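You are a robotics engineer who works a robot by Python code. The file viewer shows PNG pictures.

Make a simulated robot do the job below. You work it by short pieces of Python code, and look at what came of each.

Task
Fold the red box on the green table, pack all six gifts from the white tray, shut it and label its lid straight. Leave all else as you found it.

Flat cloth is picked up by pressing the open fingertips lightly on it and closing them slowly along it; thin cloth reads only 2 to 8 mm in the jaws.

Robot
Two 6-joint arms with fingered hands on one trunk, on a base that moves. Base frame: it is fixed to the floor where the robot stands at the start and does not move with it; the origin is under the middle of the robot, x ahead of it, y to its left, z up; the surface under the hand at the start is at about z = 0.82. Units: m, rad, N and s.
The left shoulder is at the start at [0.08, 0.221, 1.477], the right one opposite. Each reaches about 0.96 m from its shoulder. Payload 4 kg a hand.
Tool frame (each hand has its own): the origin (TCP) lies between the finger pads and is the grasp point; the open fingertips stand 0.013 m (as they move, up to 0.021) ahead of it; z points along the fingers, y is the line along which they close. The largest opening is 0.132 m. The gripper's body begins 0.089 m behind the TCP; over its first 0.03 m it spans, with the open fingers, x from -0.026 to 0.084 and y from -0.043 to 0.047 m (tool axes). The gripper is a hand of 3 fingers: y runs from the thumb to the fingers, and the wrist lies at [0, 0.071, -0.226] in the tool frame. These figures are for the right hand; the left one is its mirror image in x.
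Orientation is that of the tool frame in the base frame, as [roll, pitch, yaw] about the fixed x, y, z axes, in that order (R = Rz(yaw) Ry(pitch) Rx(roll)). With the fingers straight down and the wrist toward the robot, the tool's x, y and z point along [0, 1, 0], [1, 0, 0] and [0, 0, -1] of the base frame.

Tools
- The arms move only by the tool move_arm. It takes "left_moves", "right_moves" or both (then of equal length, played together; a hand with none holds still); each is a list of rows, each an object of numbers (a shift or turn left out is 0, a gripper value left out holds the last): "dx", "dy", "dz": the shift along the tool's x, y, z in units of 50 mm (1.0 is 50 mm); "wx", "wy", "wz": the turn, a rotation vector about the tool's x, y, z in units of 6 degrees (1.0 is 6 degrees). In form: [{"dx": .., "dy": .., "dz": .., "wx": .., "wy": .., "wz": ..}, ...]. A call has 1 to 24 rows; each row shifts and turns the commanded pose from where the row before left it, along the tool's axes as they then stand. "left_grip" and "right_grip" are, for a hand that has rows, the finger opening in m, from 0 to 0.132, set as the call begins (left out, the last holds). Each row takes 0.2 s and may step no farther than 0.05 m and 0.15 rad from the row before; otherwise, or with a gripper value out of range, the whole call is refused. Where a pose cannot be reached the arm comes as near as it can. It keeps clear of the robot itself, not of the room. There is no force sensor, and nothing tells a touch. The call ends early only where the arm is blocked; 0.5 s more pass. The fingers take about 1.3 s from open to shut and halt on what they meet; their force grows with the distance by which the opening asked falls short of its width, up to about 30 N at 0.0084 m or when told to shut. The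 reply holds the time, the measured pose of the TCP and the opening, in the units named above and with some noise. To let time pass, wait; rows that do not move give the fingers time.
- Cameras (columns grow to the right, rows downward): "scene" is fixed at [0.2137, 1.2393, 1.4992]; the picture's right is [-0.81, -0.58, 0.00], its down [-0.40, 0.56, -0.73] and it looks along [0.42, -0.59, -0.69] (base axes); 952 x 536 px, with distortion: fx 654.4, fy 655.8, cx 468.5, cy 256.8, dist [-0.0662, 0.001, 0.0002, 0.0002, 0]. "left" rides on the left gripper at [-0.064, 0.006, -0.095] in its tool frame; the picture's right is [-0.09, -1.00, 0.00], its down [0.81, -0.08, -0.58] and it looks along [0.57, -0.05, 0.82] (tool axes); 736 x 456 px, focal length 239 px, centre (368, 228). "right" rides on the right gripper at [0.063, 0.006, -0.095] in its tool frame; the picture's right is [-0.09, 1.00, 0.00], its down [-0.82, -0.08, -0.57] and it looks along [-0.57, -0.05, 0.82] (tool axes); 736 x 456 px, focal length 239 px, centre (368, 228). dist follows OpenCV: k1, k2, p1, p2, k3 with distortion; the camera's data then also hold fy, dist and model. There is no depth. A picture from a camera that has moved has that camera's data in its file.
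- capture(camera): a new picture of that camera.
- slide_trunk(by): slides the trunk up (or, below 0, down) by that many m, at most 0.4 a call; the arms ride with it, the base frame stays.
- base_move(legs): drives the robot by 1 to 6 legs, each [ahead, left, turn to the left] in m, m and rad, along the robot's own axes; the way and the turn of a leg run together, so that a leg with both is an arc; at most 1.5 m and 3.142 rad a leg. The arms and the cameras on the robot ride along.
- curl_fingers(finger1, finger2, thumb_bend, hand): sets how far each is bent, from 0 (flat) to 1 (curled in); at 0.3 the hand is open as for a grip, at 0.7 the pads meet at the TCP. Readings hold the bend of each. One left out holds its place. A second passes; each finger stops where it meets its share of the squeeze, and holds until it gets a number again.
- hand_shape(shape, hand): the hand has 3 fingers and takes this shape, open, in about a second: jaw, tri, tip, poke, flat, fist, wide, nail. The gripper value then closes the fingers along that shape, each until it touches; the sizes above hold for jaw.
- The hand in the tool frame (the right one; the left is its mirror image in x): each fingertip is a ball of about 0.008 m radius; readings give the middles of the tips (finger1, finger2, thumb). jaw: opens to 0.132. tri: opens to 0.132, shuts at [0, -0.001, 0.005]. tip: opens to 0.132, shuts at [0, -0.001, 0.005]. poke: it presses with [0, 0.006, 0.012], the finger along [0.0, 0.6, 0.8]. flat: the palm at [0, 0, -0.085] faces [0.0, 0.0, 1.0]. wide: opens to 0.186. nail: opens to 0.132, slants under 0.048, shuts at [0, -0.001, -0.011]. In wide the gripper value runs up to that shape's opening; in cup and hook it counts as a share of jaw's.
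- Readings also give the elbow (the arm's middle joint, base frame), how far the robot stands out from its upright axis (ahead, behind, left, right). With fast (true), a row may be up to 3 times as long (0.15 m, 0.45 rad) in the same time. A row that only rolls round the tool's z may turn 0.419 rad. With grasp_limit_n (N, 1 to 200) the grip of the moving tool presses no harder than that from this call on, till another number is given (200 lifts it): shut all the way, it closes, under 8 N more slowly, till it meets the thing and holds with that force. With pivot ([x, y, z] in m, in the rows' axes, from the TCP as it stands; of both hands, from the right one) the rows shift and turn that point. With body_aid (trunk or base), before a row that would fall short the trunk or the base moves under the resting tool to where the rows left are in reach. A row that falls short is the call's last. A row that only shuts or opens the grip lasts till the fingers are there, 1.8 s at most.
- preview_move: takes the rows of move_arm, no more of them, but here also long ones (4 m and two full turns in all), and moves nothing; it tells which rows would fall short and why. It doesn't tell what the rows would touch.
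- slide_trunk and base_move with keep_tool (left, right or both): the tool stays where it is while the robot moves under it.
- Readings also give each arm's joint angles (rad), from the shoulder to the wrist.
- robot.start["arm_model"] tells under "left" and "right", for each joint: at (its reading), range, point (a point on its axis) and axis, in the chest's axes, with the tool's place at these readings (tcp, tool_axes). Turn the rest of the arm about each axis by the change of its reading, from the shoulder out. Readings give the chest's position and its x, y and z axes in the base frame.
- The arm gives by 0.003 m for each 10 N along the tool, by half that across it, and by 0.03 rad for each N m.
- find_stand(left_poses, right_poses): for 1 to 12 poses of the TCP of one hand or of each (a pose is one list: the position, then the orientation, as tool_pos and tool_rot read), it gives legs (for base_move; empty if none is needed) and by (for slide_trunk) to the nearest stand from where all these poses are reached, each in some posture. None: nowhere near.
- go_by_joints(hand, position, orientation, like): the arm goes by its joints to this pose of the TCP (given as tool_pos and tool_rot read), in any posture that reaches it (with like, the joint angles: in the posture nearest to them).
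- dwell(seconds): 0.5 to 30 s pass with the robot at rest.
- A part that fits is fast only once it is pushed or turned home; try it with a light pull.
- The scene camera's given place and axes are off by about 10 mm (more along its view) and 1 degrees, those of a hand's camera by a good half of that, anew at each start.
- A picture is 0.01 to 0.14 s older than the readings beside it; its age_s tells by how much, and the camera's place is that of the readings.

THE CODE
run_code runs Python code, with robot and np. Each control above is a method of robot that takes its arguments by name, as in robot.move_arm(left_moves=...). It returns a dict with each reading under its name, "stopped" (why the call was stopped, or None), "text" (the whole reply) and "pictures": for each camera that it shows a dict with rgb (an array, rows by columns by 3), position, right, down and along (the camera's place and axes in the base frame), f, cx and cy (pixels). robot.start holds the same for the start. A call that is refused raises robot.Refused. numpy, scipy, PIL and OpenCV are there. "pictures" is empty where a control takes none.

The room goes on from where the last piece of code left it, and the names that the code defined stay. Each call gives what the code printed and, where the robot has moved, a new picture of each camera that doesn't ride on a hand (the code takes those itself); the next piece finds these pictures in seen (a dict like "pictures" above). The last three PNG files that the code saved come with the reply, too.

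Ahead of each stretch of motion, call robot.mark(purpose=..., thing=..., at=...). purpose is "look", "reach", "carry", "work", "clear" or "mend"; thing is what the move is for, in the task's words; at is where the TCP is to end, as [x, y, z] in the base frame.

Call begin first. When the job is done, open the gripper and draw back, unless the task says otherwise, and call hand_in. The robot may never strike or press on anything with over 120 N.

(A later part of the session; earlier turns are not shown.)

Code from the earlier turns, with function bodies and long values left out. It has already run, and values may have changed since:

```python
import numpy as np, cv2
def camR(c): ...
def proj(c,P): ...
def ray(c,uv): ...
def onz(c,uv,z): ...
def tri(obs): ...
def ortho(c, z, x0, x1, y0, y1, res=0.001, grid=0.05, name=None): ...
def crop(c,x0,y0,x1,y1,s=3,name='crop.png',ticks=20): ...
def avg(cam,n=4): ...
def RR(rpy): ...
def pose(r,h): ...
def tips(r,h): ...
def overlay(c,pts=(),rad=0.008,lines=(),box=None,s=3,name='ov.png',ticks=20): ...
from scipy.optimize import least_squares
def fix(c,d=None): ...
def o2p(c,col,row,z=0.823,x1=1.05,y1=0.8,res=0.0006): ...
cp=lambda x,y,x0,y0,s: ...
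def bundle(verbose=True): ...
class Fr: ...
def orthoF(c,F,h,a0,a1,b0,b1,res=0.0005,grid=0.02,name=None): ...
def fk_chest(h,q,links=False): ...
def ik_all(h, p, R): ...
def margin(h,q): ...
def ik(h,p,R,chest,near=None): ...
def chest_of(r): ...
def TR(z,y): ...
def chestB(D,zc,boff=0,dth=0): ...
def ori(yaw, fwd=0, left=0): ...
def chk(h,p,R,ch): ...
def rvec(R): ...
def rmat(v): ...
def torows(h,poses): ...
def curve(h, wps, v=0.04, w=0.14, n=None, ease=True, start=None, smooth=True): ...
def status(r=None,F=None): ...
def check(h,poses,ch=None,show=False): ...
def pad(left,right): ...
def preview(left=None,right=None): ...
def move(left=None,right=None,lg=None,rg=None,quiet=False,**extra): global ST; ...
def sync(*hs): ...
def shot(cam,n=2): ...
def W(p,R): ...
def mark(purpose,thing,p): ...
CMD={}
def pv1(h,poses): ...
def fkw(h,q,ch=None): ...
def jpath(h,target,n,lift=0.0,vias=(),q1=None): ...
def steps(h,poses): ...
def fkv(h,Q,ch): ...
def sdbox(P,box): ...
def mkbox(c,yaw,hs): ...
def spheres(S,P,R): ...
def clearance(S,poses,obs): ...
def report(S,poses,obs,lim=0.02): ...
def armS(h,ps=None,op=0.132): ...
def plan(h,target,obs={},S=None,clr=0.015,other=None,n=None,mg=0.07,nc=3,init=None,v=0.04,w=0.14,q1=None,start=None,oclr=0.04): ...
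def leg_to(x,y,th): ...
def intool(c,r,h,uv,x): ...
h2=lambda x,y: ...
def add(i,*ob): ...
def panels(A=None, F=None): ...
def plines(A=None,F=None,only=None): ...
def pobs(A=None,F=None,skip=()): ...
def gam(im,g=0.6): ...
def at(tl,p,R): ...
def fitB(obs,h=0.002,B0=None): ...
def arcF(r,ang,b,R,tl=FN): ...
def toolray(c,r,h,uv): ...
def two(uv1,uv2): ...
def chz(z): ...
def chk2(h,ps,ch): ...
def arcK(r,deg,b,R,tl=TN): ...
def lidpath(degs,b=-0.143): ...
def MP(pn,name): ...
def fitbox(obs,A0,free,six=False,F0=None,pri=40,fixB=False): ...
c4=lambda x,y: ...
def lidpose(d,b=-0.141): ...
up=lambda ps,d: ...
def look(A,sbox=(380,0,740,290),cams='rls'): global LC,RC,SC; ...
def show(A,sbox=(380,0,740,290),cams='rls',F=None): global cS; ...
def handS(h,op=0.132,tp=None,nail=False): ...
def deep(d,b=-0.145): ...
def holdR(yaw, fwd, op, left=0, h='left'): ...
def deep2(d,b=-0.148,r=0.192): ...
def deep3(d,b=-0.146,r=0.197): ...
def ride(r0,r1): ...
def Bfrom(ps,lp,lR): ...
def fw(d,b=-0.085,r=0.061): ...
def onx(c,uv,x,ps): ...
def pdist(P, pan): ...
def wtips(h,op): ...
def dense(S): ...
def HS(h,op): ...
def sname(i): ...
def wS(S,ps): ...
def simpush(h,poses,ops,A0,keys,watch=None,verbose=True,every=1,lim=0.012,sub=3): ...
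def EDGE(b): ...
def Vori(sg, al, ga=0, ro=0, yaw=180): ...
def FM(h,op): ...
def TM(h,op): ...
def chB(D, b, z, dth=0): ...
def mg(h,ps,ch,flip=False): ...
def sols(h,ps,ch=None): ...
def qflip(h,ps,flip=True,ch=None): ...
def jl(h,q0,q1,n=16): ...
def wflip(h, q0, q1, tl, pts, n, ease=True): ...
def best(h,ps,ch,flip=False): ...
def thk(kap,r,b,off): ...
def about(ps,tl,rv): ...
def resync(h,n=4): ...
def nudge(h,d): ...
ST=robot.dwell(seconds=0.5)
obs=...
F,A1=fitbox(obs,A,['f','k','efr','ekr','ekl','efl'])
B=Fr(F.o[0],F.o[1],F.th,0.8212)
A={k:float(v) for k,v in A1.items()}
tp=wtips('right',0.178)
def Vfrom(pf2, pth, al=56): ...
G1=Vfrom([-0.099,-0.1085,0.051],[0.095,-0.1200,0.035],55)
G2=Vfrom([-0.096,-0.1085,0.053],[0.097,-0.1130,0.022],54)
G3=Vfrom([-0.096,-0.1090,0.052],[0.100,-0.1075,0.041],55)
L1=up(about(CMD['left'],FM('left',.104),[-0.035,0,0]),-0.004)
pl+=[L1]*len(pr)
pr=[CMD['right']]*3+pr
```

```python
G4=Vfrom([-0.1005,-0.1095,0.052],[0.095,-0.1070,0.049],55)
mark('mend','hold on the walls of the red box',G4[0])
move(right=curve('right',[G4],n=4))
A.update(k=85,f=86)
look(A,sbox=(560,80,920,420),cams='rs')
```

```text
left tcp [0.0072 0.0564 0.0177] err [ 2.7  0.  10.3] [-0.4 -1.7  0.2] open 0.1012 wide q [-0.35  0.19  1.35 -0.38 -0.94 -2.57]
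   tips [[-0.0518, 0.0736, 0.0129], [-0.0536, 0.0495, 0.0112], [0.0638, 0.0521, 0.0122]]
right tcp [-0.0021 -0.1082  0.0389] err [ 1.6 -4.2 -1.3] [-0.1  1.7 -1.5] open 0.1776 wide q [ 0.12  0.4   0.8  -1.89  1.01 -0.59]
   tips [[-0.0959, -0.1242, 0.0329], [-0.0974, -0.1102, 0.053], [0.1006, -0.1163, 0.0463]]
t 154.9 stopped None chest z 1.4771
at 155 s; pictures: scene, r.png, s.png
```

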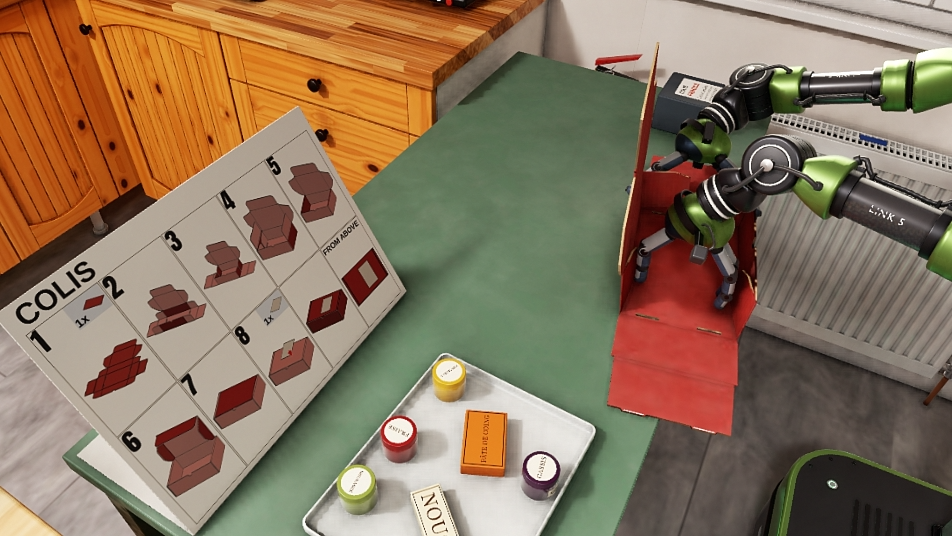

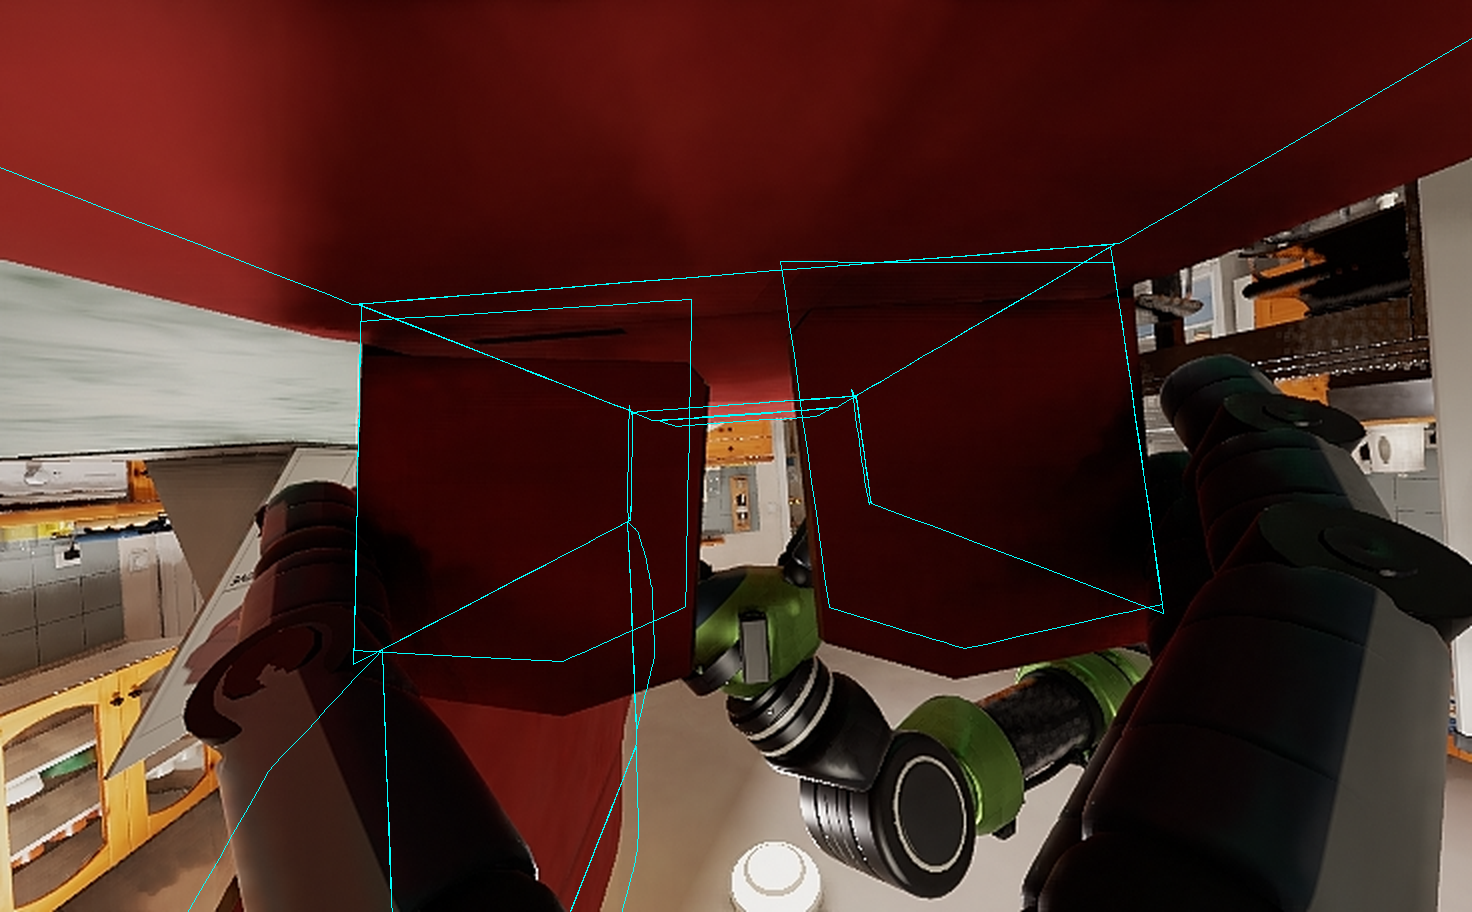

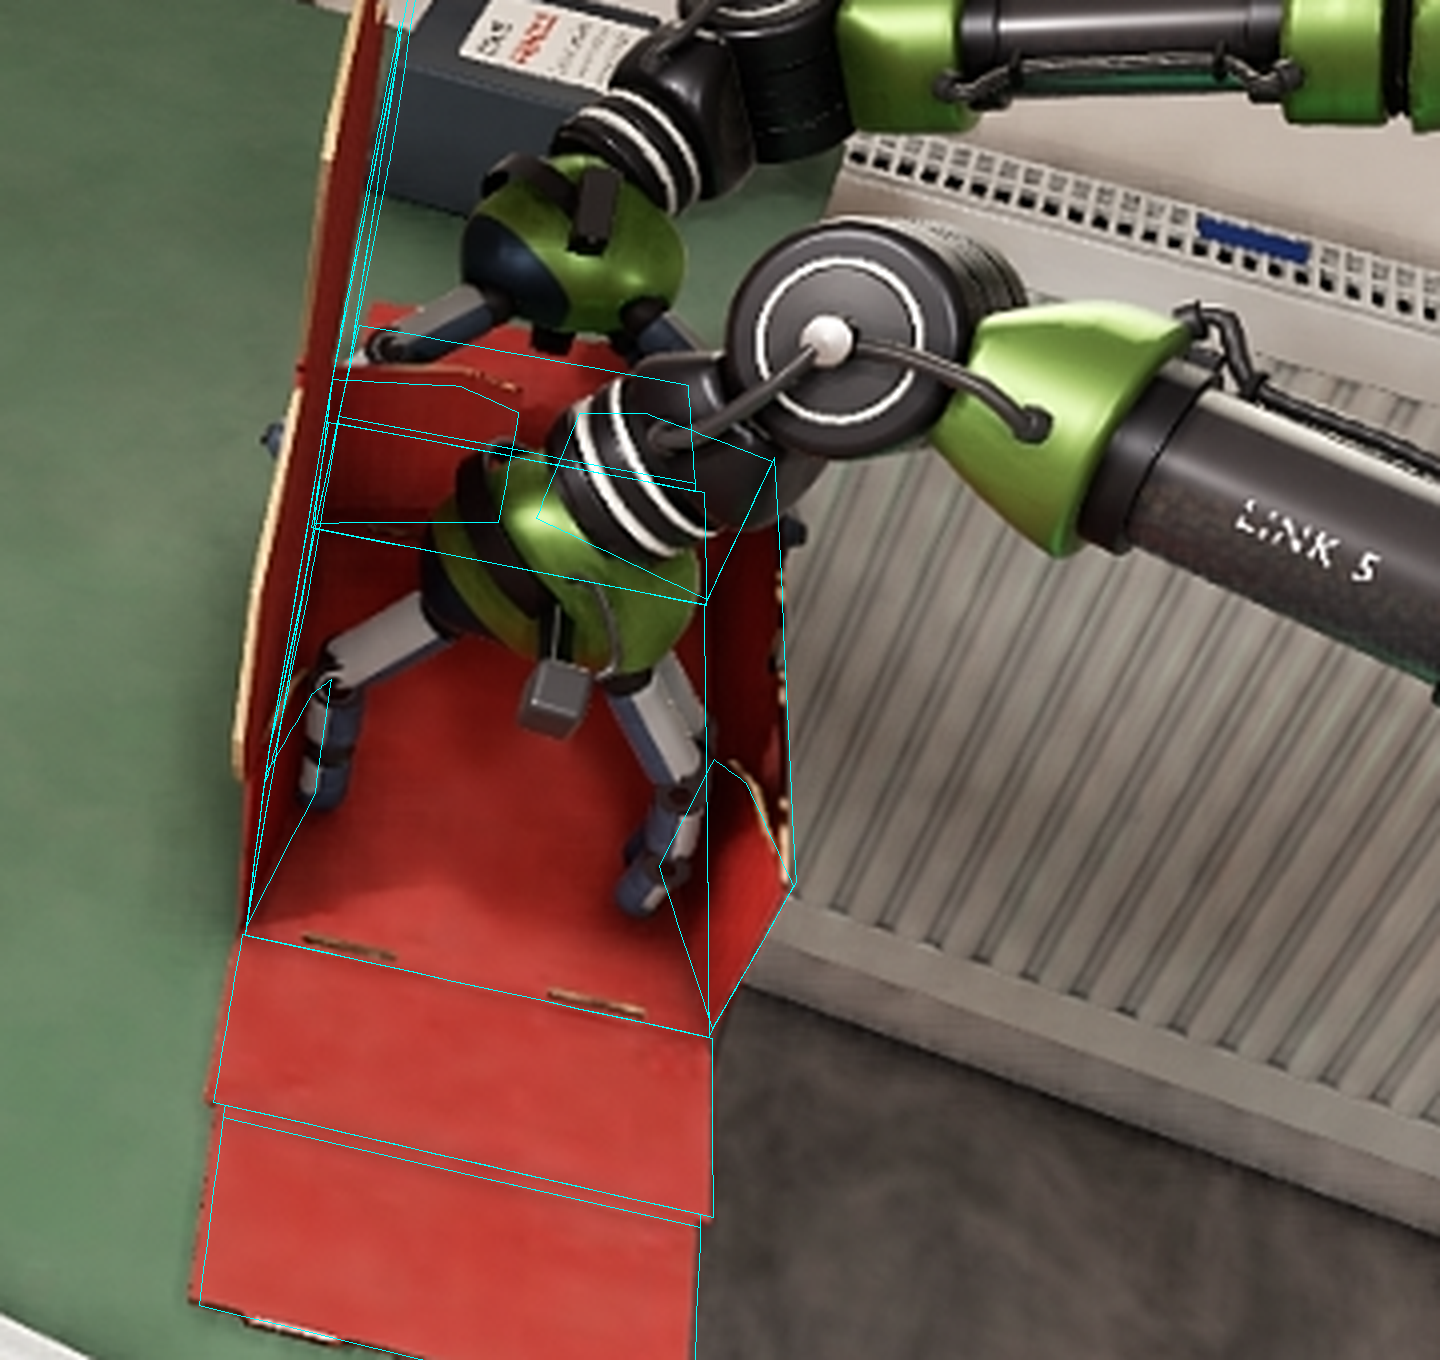

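```python
obs=[(SC,cS(595,1003),'ln'),(SC,cS(349,949),'lf'),(SC,cS(190,1299),('il',0.0775,-0.0755)),(RC,h2(540,336),'rf'),
(RC,h2(957,679),('efr',0.052,-0.072)),(RC,h2(824,640),('efr',0.077,-0.059)),(RC,h2(368,345),('back',0,-0.1215)),
(RC,h2(562,716),('ekr',0.052,0.072)),(RC,h2(690,676),('ekr',0.077,0.059)),(SC,cS(786,882),('front',0.078,-0.1215)),(SC,cS(303,372),('lid',0.158,0.1135)),(SC,cS(374,303),('ir',0.0775,0.0755))]
F,A1=fitbox(obs,A,['f','k','efr','ekr'],six=True)
pm=pose(ST,'right')
print([np.round(F.l(pm[0]+pm[1]@t),4) for t in np.array(ST['right_fingertips'])],F.w([0,-0.1225,0]))
```

```text
Fr(0.3538,0.4422,18.29 deg) h,roll,pitch 0.0041 [-2.1 -0.7] {'k': 81.1, 'lid': 3.5, 'f': 87.7, 'efr': 72.4, 'ekr': 78.8, 'efl': 165.4, 'ekl': 167.5}
  res [0.8 1.6 1.1 1.5 0.9 0.8 0.8 0.6 1.5 1.1 1.4 2.1]
[array([-0.0936, -0.1243,  0.0255]), array([-0.095 , -0.111 ,  0.0461]), array([ 0.103 , -0.1144,  0.0369])] [0.3921 0.3259 0.8297]
at 155 s; pictures: none, as the robot has not moved
```

```python
pL=pose(ST,'left')
def onxL(uv,x):
    c=LC; o=pL[1].T@(c['position']-pL[0]); d=pL[1].T@ray(c,np.array(uv)/2); return o+(x-o[0])/d[0]*d
for nm,uv,x in [('op.104 f1 mid',(293,493),-.021),('f1 dist',(412,380),-.020),('th mid',(1160,600),-.010),('bend.52 f1 mid',(350,482),-.021),('f1 dist',(494,378),-.020),('bend.49 th mid',(1143,598),-.010)]:
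    print(nm,np.round(onxL(uv,x),4))
for o in (0.104,0.06): print(o,np.round(handS('left',tp=wtips('left',o))[[4,7,10,26,29,32]][:,1:3],4).tolist())
Bs=Fr(F.o[0],F.o[1],F.th,0.8212); B=Bs; A={k:float(v) for k,v in A1.items()}
print(EDGE(np.array([.2,.28,.35,.45])))
for nm,p in dict(yellow=(0.515,0.83),purple=(0.35,0.875),traycorner=(0.33,0.775)).items(): print(nm,np.round(B.l([*p,0.82]),3))
```

```text
op.104 f1 mid [-0.021   0.0612 -0.0503]
f1 dist [-0.02    0.0654 -0.0169]
th mid [-0.01   -0.0596 -0.0488]
bend.52 f1 mid [-0.021   0.0562 -0.0474]
f1 dist [-0.02    0.0521 -0.0135]
bend.49 th mid [-0.01   -0.0571 -0.0486]
0.104 [[0.0577, -0.0546], [0.0618, -0.0219], [0.0595, 0.005], [-0.0627, -0.0553], [-0.066, -0.0224], [-0.0605, 0.004]]
0.06 [[0.0529, -0.0523], [0.0486, -0.0196], [0.0375, 0.005], [-0.0576, -0.0517], [-0.0524, -0.0191], [-0.0385, 0.004]]
[-0.008   0.0075  0.0211  0.0405]
yellow [ 0.275  0.318 -0.001]
purple [ 0.132  0.412 -0.001]
traycorner [ 0.082  0.323 -0.001]
at 155 s; pictures: none, as the robot has not moved
```

```python
pm=pose(ST,'right')
Rr=(pm[0]+B.R@np.array([-0.002,0.0005,-0.0085]),rmat(B.R@np.radians([2.0,0.7,0]))@pm[1])
RL=ori(-183,0,2)
X1=W([0.006,0.060,0.040],RL); X2=W([0.003,0.105,0.050],RL); X3=W([0.0,0.150,0.054],ori(-180,0,2))
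pl=curve('left',[X1,X2,X3],n=10); check('left',pl)
simpush('left',pl,0.102,dict(A,efl=88,ekl=88),[],lim=0.008,every=3);
pr=curve('right',[Rr],n=3)+[Rr]*10; pl=[CMD['left']]*3+pl
mark('clear','left ears of the red box',X3[0])
move(left=pl,right=pr)
A.update(efl=86,ekl=86)
look(A,sbox=(560,80,920,420),cams='rls')
```

```text
left 10 rows; margins [0.42 0.42 0.42 0.39 0.36 0.32 0.3  0.29 0.27 0.27] max dq 0.05 end q [-0.17  0.07  1.6  -0.29 -1.03 -2.74]
0 {} {} ['base:th@0 -1', 'back:th@33 6', 'table:th@0 1']
3 {} {} []
6 {} {} ['efl:f1@37 -5', 'ekl:th@0 1']
9 {} {} ['efl:f2@37 3']
left tcp [0.0002 0.1514 0.0519] err [ 0.2  1.4 -2.1] [-0.1  0.2  0.4] open 0.1049 wide q [-0.18  0.06  1.61 -0.3  -1.03 -2.72]
   tips [[-0.0602, 0.163, 0.0471], [-0.0585, 0.1389, 0.0461], [0.0607, 0.1524, 0.0473]]
right tcp [-0.0028 -0.1066  0.0299] err [-0.6 -0.9 -0.5] [ 0.1  0.2 -0.1] open 0.1768 wide q [ 0.13  0.43  0.71 -1.84  1.02 -0.64]
   tips [[-0.0966, -0.1234, 0.0248], [-0.0979, -0.1101, 0.0454], [0.0976, -0.1127, 0.036]]
t 158.7 stopped None chest z 1.4766
at 159 s; pictures: scene, r.png, l.png, s.png
```

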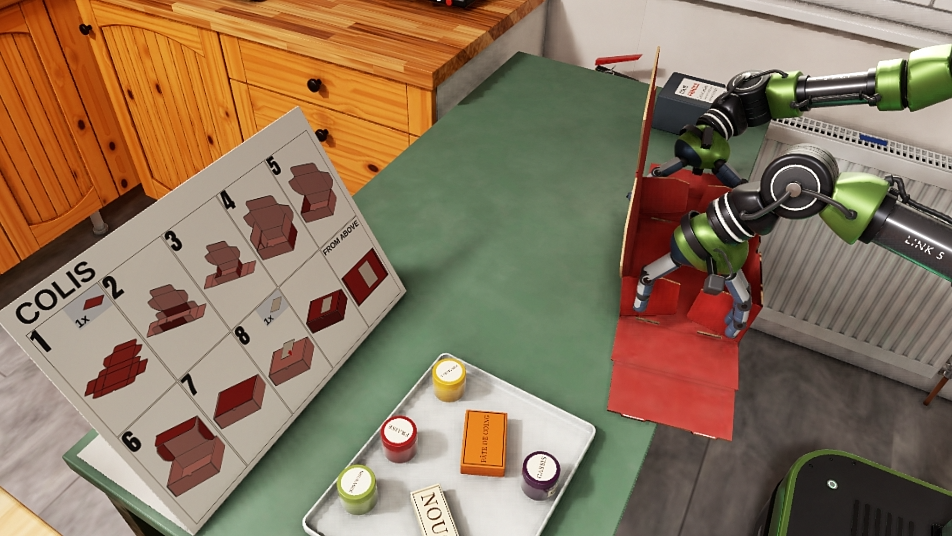

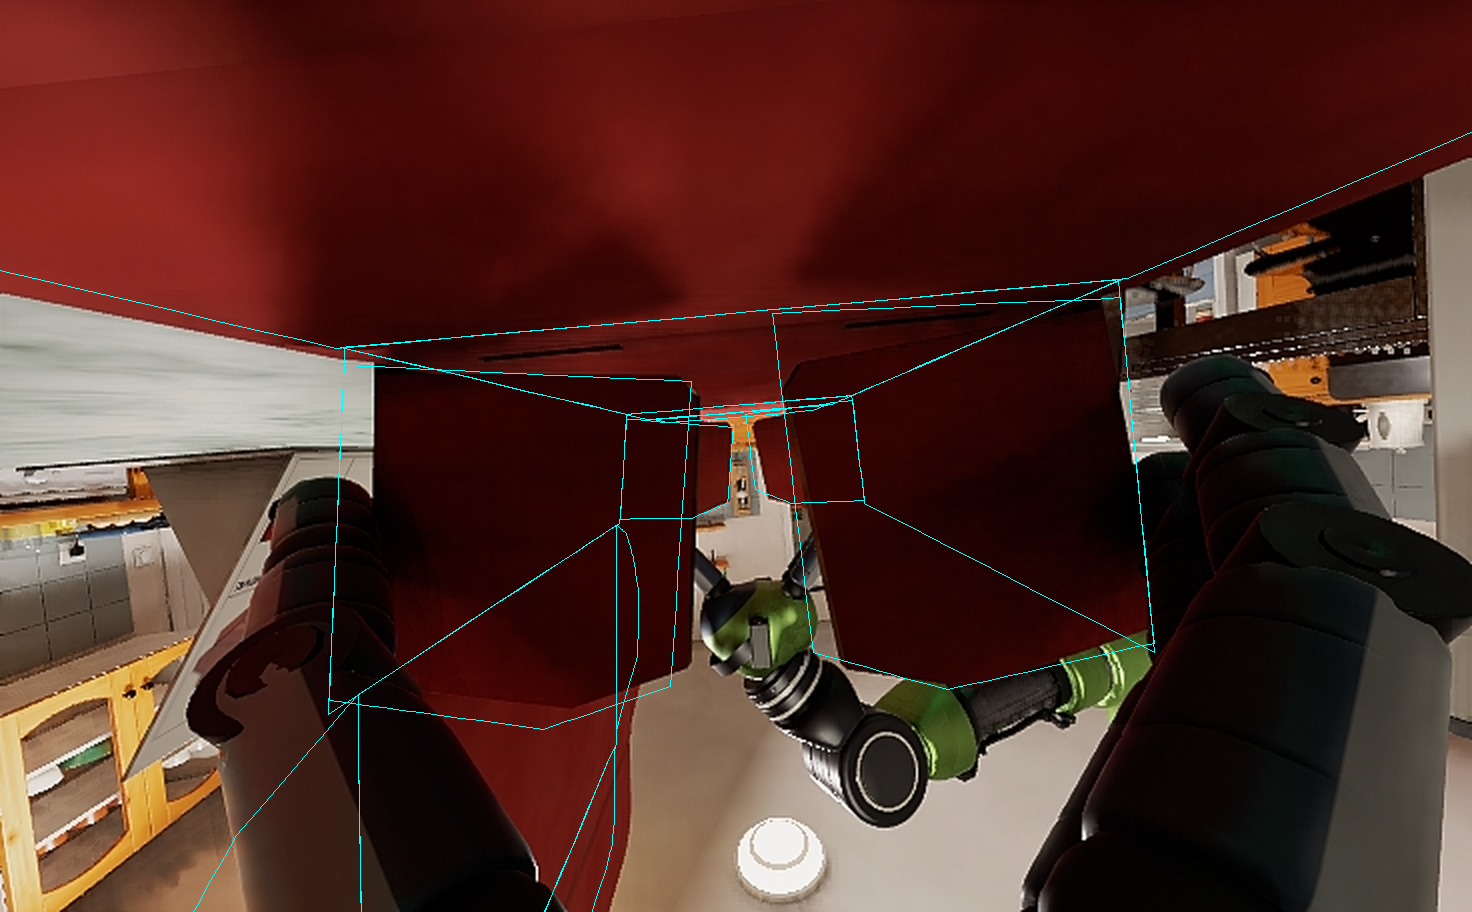

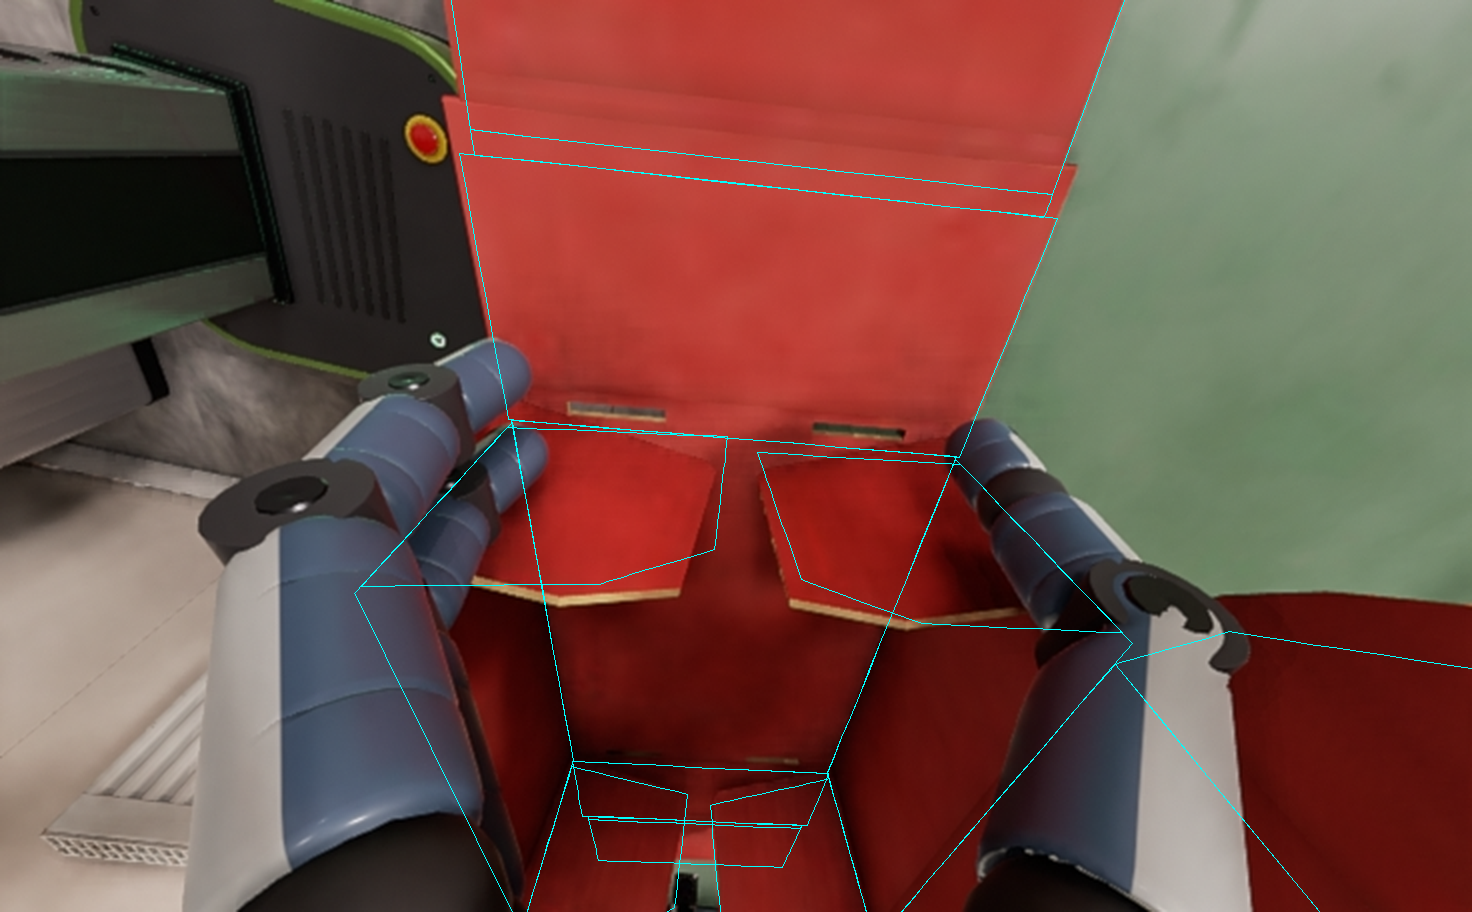

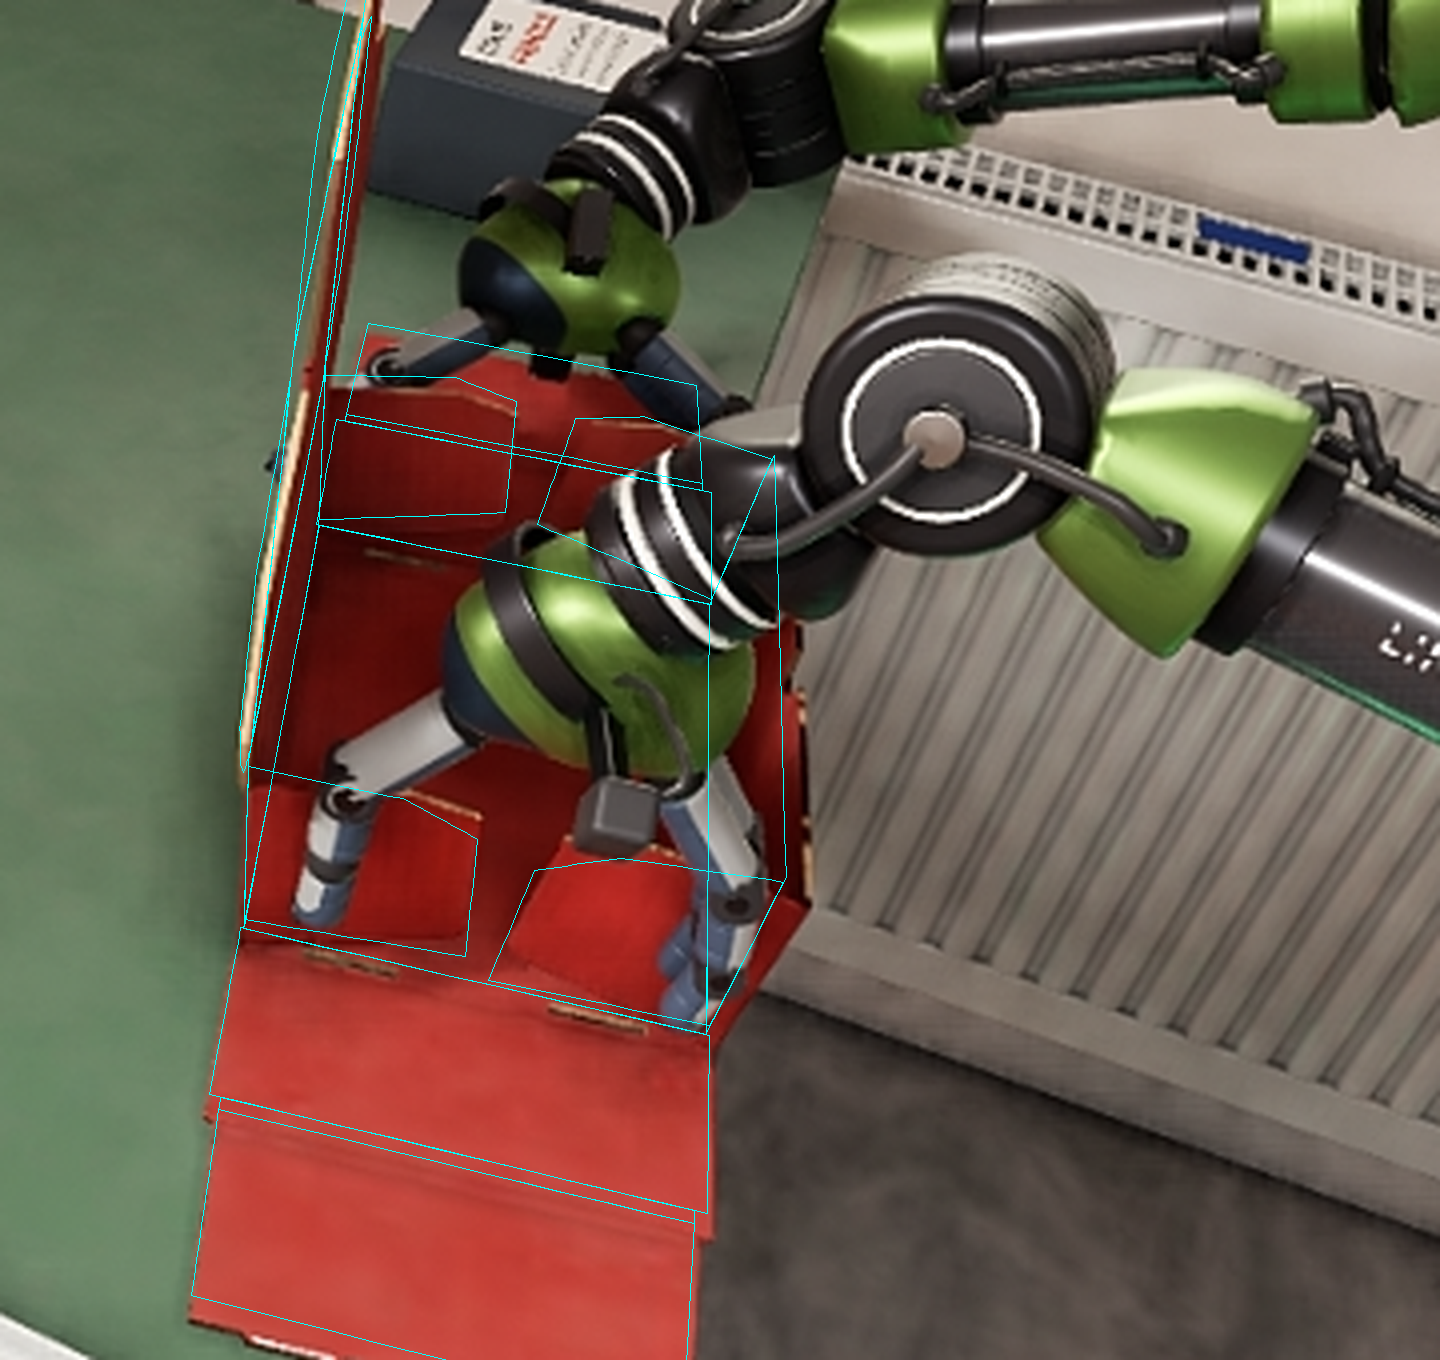

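```python
import inspect
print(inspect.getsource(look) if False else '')
print(A)
print(B.o,B.th)
obs=[(LC,h2(615,411),'ln'),(LC,h2(859,431),'lf'),(SC,cS(597,1018),'ln'),(SC,cS(351,963),'lf'),(RC,h2(551,353),'rf'),(RC,h2(917,319),'rn')]
F,A2=fitbox(obs,A,[])
print(F.o,np.degrees(F.th))
B=Fr(F.o[0],F.o[1],F.th,0.8212)
A['k']=83;A['f']=82
print(A)
status()
look(A,(560,80,920,420))
```

```text
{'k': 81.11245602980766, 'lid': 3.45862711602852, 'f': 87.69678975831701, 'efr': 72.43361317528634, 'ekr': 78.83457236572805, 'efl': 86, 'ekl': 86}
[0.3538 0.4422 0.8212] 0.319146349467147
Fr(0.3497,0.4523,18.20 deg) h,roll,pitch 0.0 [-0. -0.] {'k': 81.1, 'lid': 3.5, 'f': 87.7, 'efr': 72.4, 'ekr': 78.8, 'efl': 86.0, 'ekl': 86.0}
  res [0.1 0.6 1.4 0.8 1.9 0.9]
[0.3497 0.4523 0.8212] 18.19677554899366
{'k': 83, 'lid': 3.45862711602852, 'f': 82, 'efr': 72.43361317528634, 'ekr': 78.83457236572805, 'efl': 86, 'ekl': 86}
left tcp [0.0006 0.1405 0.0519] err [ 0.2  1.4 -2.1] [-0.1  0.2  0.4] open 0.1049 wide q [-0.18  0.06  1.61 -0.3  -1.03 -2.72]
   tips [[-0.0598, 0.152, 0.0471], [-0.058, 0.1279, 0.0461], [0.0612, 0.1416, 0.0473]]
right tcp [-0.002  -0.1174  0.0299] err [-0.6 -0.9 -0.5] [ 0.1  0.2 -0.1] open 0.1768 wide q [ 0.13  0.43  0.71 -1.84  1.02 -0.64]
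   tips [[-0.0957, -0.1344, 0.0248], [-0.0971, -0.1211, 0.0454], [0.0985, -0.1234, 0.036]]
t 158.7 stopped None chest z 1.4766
at 159 s; pictures: r.png, l.png, s.png
```

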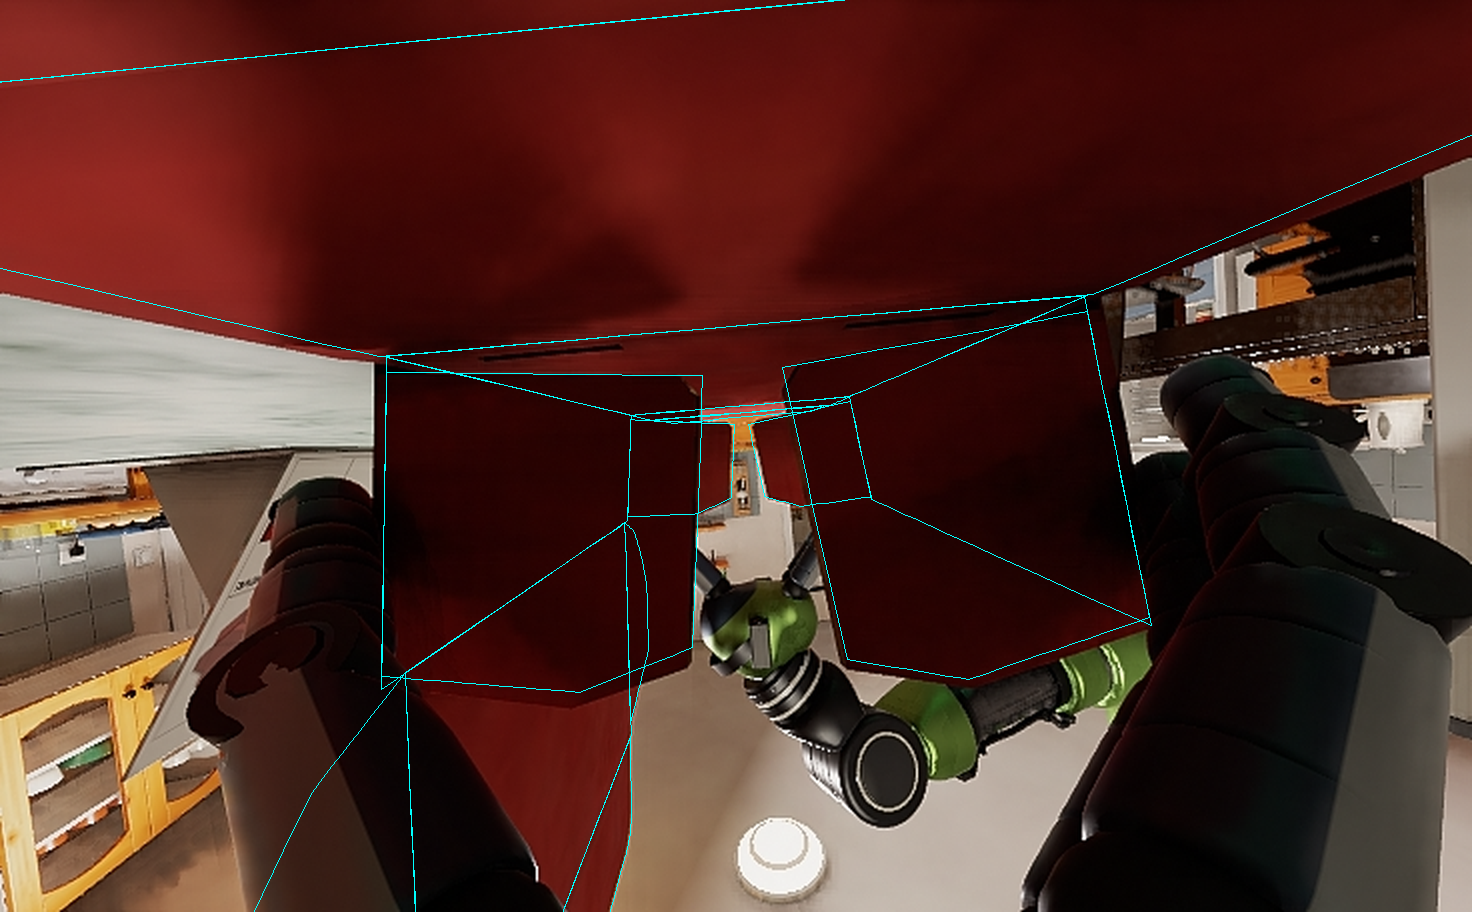

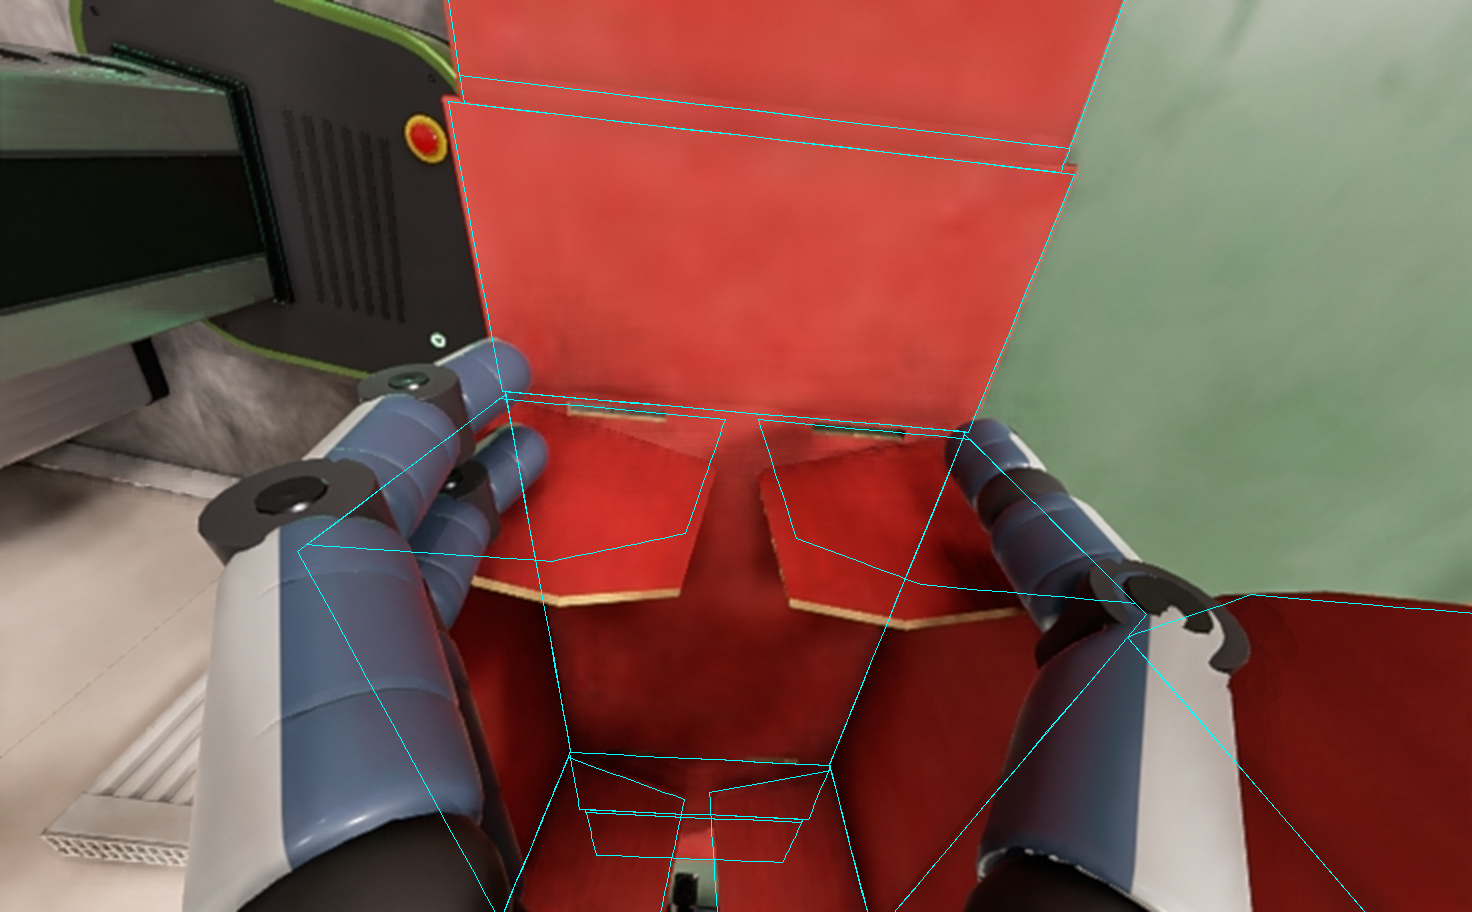

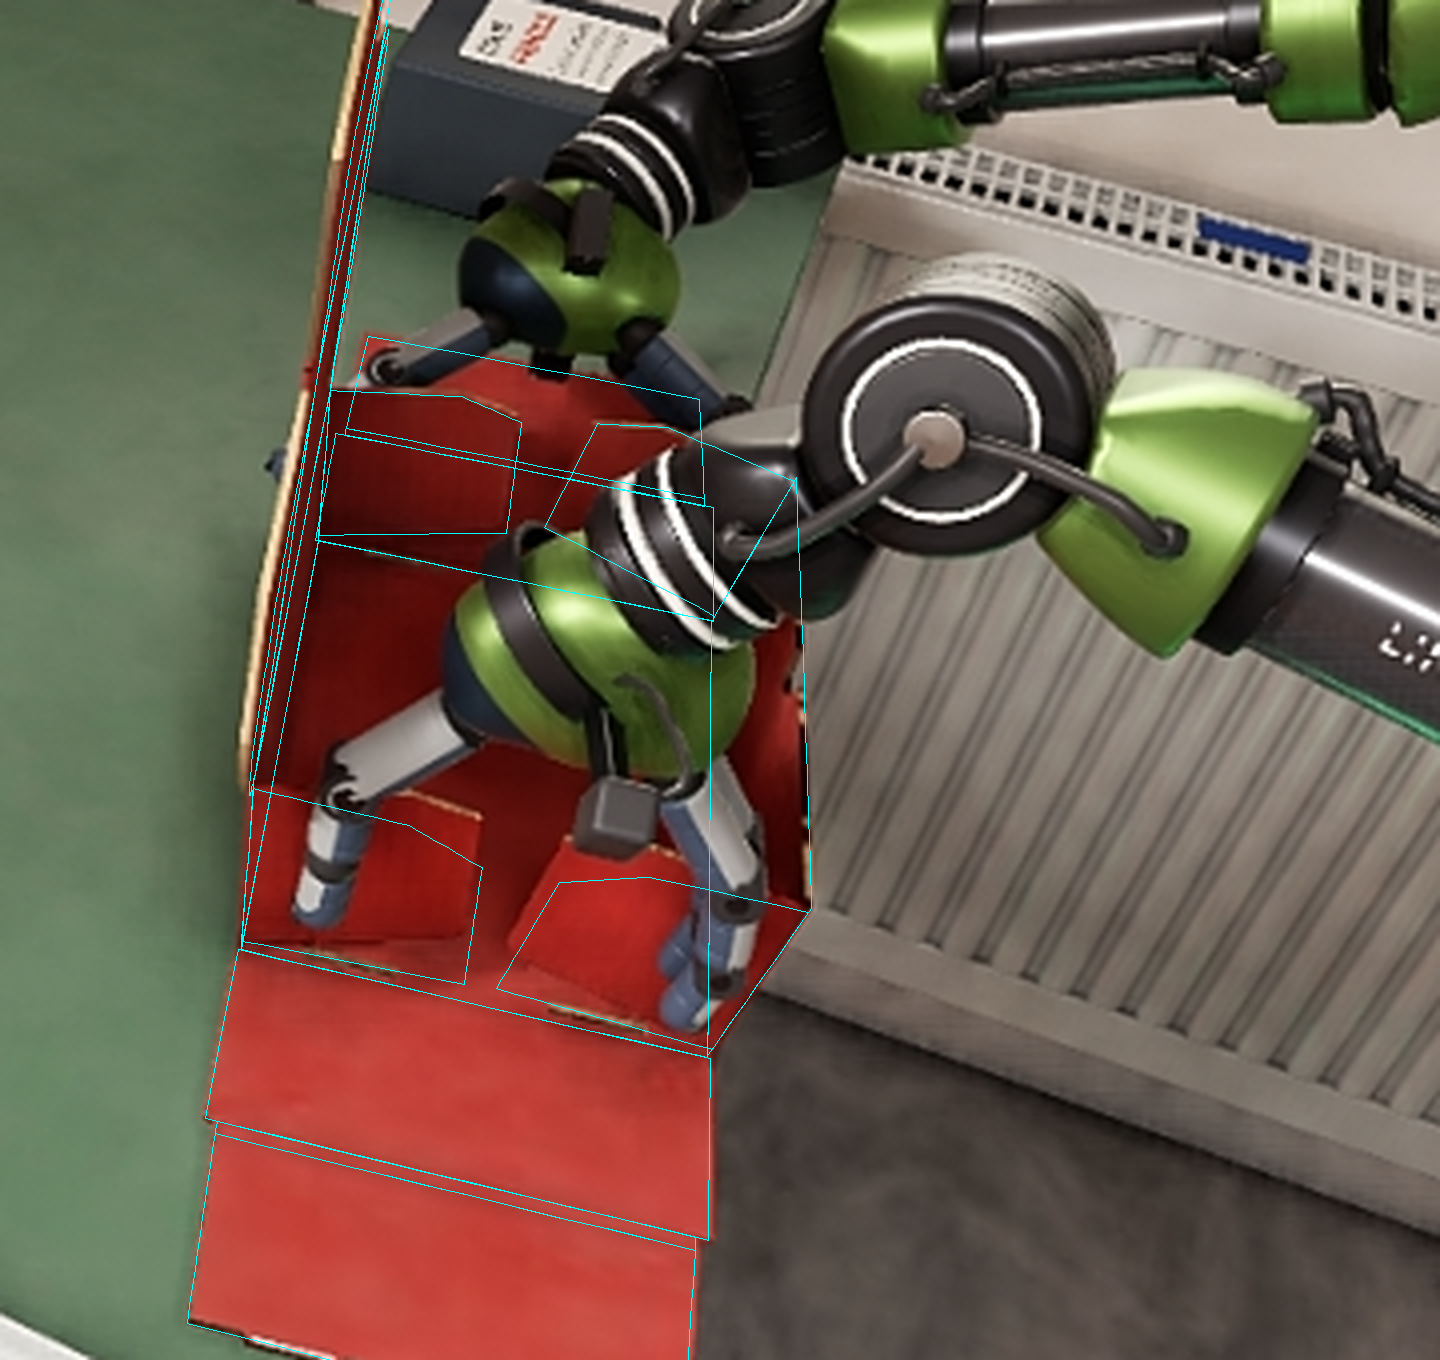

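```python
import inspect
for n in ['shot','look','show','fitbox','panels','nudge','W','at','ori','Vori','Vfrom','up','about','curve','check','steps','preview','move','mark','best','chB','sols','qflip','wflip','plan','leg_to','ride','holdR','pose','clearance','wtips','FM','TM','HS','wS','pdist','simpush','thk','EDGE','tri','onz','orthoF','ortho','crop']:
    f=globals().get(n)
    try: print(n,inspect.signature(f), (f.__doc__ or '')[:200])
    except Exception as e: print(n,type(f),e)
for op in (0.0,0.02,0.05,0.08,0.104,0.13,0.18):
    print(op,np.round(wtips('left',op),4).tolist())
print(type(HS('left',0.05)))
S=HS('left',0.05)
try:
    print(np.round(np.array(S[0]),3) if isinstance(S,tuple) else [ (np.round(s[0],3).tolist(),s[1:]) for s in S])
except Exception as e: print(e, S)
```

```text
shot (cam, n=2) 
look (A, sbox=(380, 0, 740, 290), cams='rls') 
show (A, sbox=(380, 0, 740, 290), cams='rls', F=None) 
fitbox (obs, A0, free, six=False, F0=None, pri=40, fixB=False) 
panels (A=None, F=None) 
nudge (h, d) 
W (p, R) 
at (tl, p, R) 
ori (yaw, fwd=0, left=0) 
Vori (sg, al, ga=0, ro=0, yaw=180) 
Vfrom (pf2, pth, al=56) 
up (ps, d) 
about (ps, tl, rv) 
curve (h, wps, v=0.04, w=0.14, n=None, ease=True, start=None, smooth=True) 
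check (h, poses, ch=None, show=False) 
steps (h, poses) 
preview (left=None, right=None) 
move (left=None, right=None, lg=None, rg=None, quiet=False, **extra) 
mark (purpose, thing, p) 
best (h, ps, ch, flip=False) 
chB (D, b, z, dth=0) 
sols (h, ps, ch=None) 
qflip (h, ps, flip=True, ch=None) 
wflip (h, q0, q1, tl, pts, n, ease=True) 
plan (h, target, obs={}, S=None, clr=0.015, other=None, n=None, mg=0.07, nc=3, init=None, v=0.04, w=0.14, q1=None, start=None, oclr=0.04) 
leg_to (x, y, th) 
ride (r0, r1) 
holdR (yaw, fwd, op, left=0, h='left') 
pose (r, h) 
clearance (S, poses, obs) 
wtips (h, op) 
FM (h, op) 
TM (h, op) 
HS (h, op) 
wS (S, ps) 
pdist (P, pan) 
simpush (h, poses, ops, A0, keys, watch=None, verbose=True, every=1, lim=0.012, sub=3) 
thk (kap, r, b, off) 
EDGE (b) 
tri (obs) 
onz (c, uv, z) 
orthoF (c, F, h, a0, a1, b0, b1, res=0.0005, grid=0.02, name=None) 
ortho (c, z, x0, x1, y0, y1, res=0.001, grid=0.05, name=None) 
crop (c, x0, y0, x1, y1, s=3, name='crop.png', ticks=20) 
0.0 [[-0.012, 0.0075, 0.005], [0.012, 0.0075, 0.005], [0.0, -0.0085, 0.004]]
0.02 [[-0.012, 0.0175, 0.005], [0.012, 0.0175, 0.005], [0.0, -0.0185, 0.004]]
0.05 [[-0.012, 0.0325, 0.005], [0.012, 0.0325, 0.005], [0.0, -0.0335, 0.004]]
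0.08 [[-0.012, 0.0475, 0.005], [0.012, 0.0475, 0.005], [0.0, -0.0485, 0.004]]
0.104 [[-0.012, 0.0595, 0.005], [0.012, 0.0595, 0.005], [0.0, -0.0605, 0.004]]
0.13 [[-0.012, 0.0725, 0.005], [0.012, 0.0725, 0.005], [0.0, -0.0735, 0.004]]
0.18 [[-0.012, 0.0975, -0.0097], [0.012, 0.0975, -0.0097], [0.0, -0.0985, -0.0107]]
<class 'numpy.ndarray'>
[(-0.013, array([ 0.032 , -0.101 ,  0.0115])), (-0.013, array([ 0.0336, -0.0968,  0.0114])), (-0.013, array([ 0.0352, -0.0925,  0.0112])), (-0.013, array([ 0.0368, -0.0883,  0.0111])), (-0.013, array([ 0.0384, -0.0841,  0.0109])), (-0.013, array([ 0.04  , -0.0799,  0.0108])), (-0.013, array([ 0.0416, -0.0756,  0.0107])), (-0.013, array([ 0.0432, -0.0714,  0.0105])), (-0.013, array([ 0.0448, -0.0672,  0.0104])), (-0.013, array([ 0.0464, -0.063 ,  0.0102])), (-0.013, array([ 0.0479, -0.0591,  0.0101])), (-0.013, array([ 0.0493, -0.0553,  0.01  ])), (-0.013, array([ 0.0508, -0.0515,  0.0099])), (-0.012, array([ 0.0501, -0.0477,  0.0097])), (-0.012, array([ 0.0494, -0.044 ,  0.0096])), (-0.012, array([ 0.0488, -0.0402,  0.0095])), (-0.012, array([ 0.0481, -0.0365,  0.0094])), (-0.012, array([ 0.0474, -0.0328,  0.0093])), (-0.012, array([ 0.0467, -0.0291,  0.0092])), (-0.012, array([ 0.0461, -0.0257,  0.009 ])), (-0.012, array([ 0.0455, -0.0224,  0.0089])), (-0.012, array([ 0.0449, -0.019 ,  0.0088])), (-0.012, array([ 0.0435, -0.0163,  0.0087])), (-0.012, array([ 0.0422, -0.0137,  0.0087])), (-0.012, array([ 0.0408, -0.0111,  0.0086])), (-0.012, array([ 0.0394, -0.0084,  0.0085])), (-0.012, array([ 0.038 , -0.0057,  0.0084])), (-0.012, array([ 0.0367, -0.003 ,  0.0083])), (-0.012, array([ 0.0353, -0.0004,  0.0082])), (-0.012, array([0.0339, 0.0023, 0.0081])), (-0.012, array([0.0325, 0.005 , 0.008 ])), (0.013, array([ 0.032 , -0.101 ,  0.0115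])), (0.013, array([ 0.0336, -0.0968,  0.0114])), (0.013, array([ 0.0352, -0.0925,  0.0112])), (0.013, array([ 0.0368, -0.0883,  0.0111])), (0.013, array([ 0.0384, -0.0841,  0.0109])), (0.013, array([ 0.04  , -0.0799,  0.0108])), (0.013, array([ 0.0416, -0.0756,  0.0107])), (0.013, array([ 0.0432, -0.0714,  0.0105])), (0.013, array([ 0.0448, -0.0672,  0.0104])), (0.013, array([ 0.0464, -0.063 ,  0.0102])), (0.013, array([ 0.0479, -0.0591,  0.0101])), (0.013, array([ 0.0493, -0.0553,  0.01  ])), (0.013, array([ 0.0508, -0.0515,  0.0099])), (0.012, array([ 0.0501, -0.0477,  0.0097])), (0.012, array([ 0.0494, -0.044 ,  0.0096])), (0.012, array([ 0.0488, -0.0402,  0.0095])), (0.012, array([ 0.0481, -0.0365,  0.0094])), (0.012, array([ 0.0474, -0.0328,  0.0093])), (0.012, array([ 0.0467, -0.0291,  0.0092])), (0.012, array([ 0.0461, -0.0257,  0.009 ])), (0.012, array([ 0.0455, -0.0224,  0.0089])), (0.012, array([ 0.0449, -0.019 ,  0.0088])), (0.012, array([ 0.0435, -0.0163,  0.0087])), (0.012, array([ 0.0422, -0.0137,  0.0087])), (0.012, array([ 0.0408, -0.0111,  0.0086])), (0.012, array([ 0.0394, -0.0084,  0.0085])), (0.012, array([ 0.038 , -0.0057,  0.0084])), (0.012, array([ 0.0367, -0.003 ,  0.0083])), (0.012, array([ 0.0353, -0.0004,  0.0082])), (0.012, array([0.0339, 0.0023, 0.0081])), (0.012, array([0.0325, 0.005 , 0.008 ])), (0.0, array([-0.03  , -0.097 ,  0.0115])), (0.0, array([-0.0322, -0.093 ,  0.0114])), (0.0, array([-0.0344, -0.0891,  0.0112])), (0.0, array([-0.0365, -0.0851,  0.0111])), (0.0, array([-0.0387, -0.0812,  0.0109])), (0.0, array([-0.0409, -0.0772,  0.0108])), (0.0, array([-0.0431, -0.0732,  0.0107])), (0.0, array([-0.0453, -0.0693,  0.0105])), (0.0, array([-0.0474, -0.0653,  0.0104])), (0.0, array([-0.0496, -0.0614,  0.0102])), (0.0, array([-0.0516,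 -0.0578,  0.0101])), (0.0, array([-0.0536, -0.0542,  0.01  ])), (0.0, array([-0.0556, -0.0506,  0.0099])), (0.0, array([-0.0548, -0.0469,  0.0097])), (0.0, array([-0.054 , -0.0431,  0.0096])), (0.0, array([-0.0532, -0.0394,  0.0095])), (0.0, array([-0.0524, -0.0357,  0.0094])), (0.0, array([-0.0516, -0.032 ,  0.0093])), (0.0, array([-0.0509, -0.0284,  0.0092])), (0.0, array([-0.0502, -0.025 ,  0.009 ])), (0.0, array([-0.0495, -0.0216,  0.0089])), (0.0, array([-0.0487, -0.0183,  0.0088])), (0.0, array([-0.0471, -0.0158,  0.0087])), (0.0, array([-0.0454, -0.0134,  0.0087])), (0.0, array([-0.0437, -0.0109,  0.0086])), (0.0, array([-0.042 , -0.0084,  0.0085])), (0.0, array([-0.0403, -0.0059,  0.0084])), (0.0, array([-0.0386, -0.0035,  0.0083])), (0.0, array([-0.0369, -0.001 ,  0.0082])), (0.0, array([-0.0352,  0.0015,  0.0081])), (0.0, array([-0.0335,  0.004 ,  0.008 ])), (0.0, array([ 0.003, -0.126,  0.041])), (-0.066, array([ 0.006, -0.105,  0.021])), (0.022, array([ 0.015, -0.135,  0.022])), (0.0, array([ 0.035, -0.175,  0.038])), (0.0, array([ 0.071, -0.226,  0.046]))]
at 159 s; pictures: none, as the robot has not moved
```

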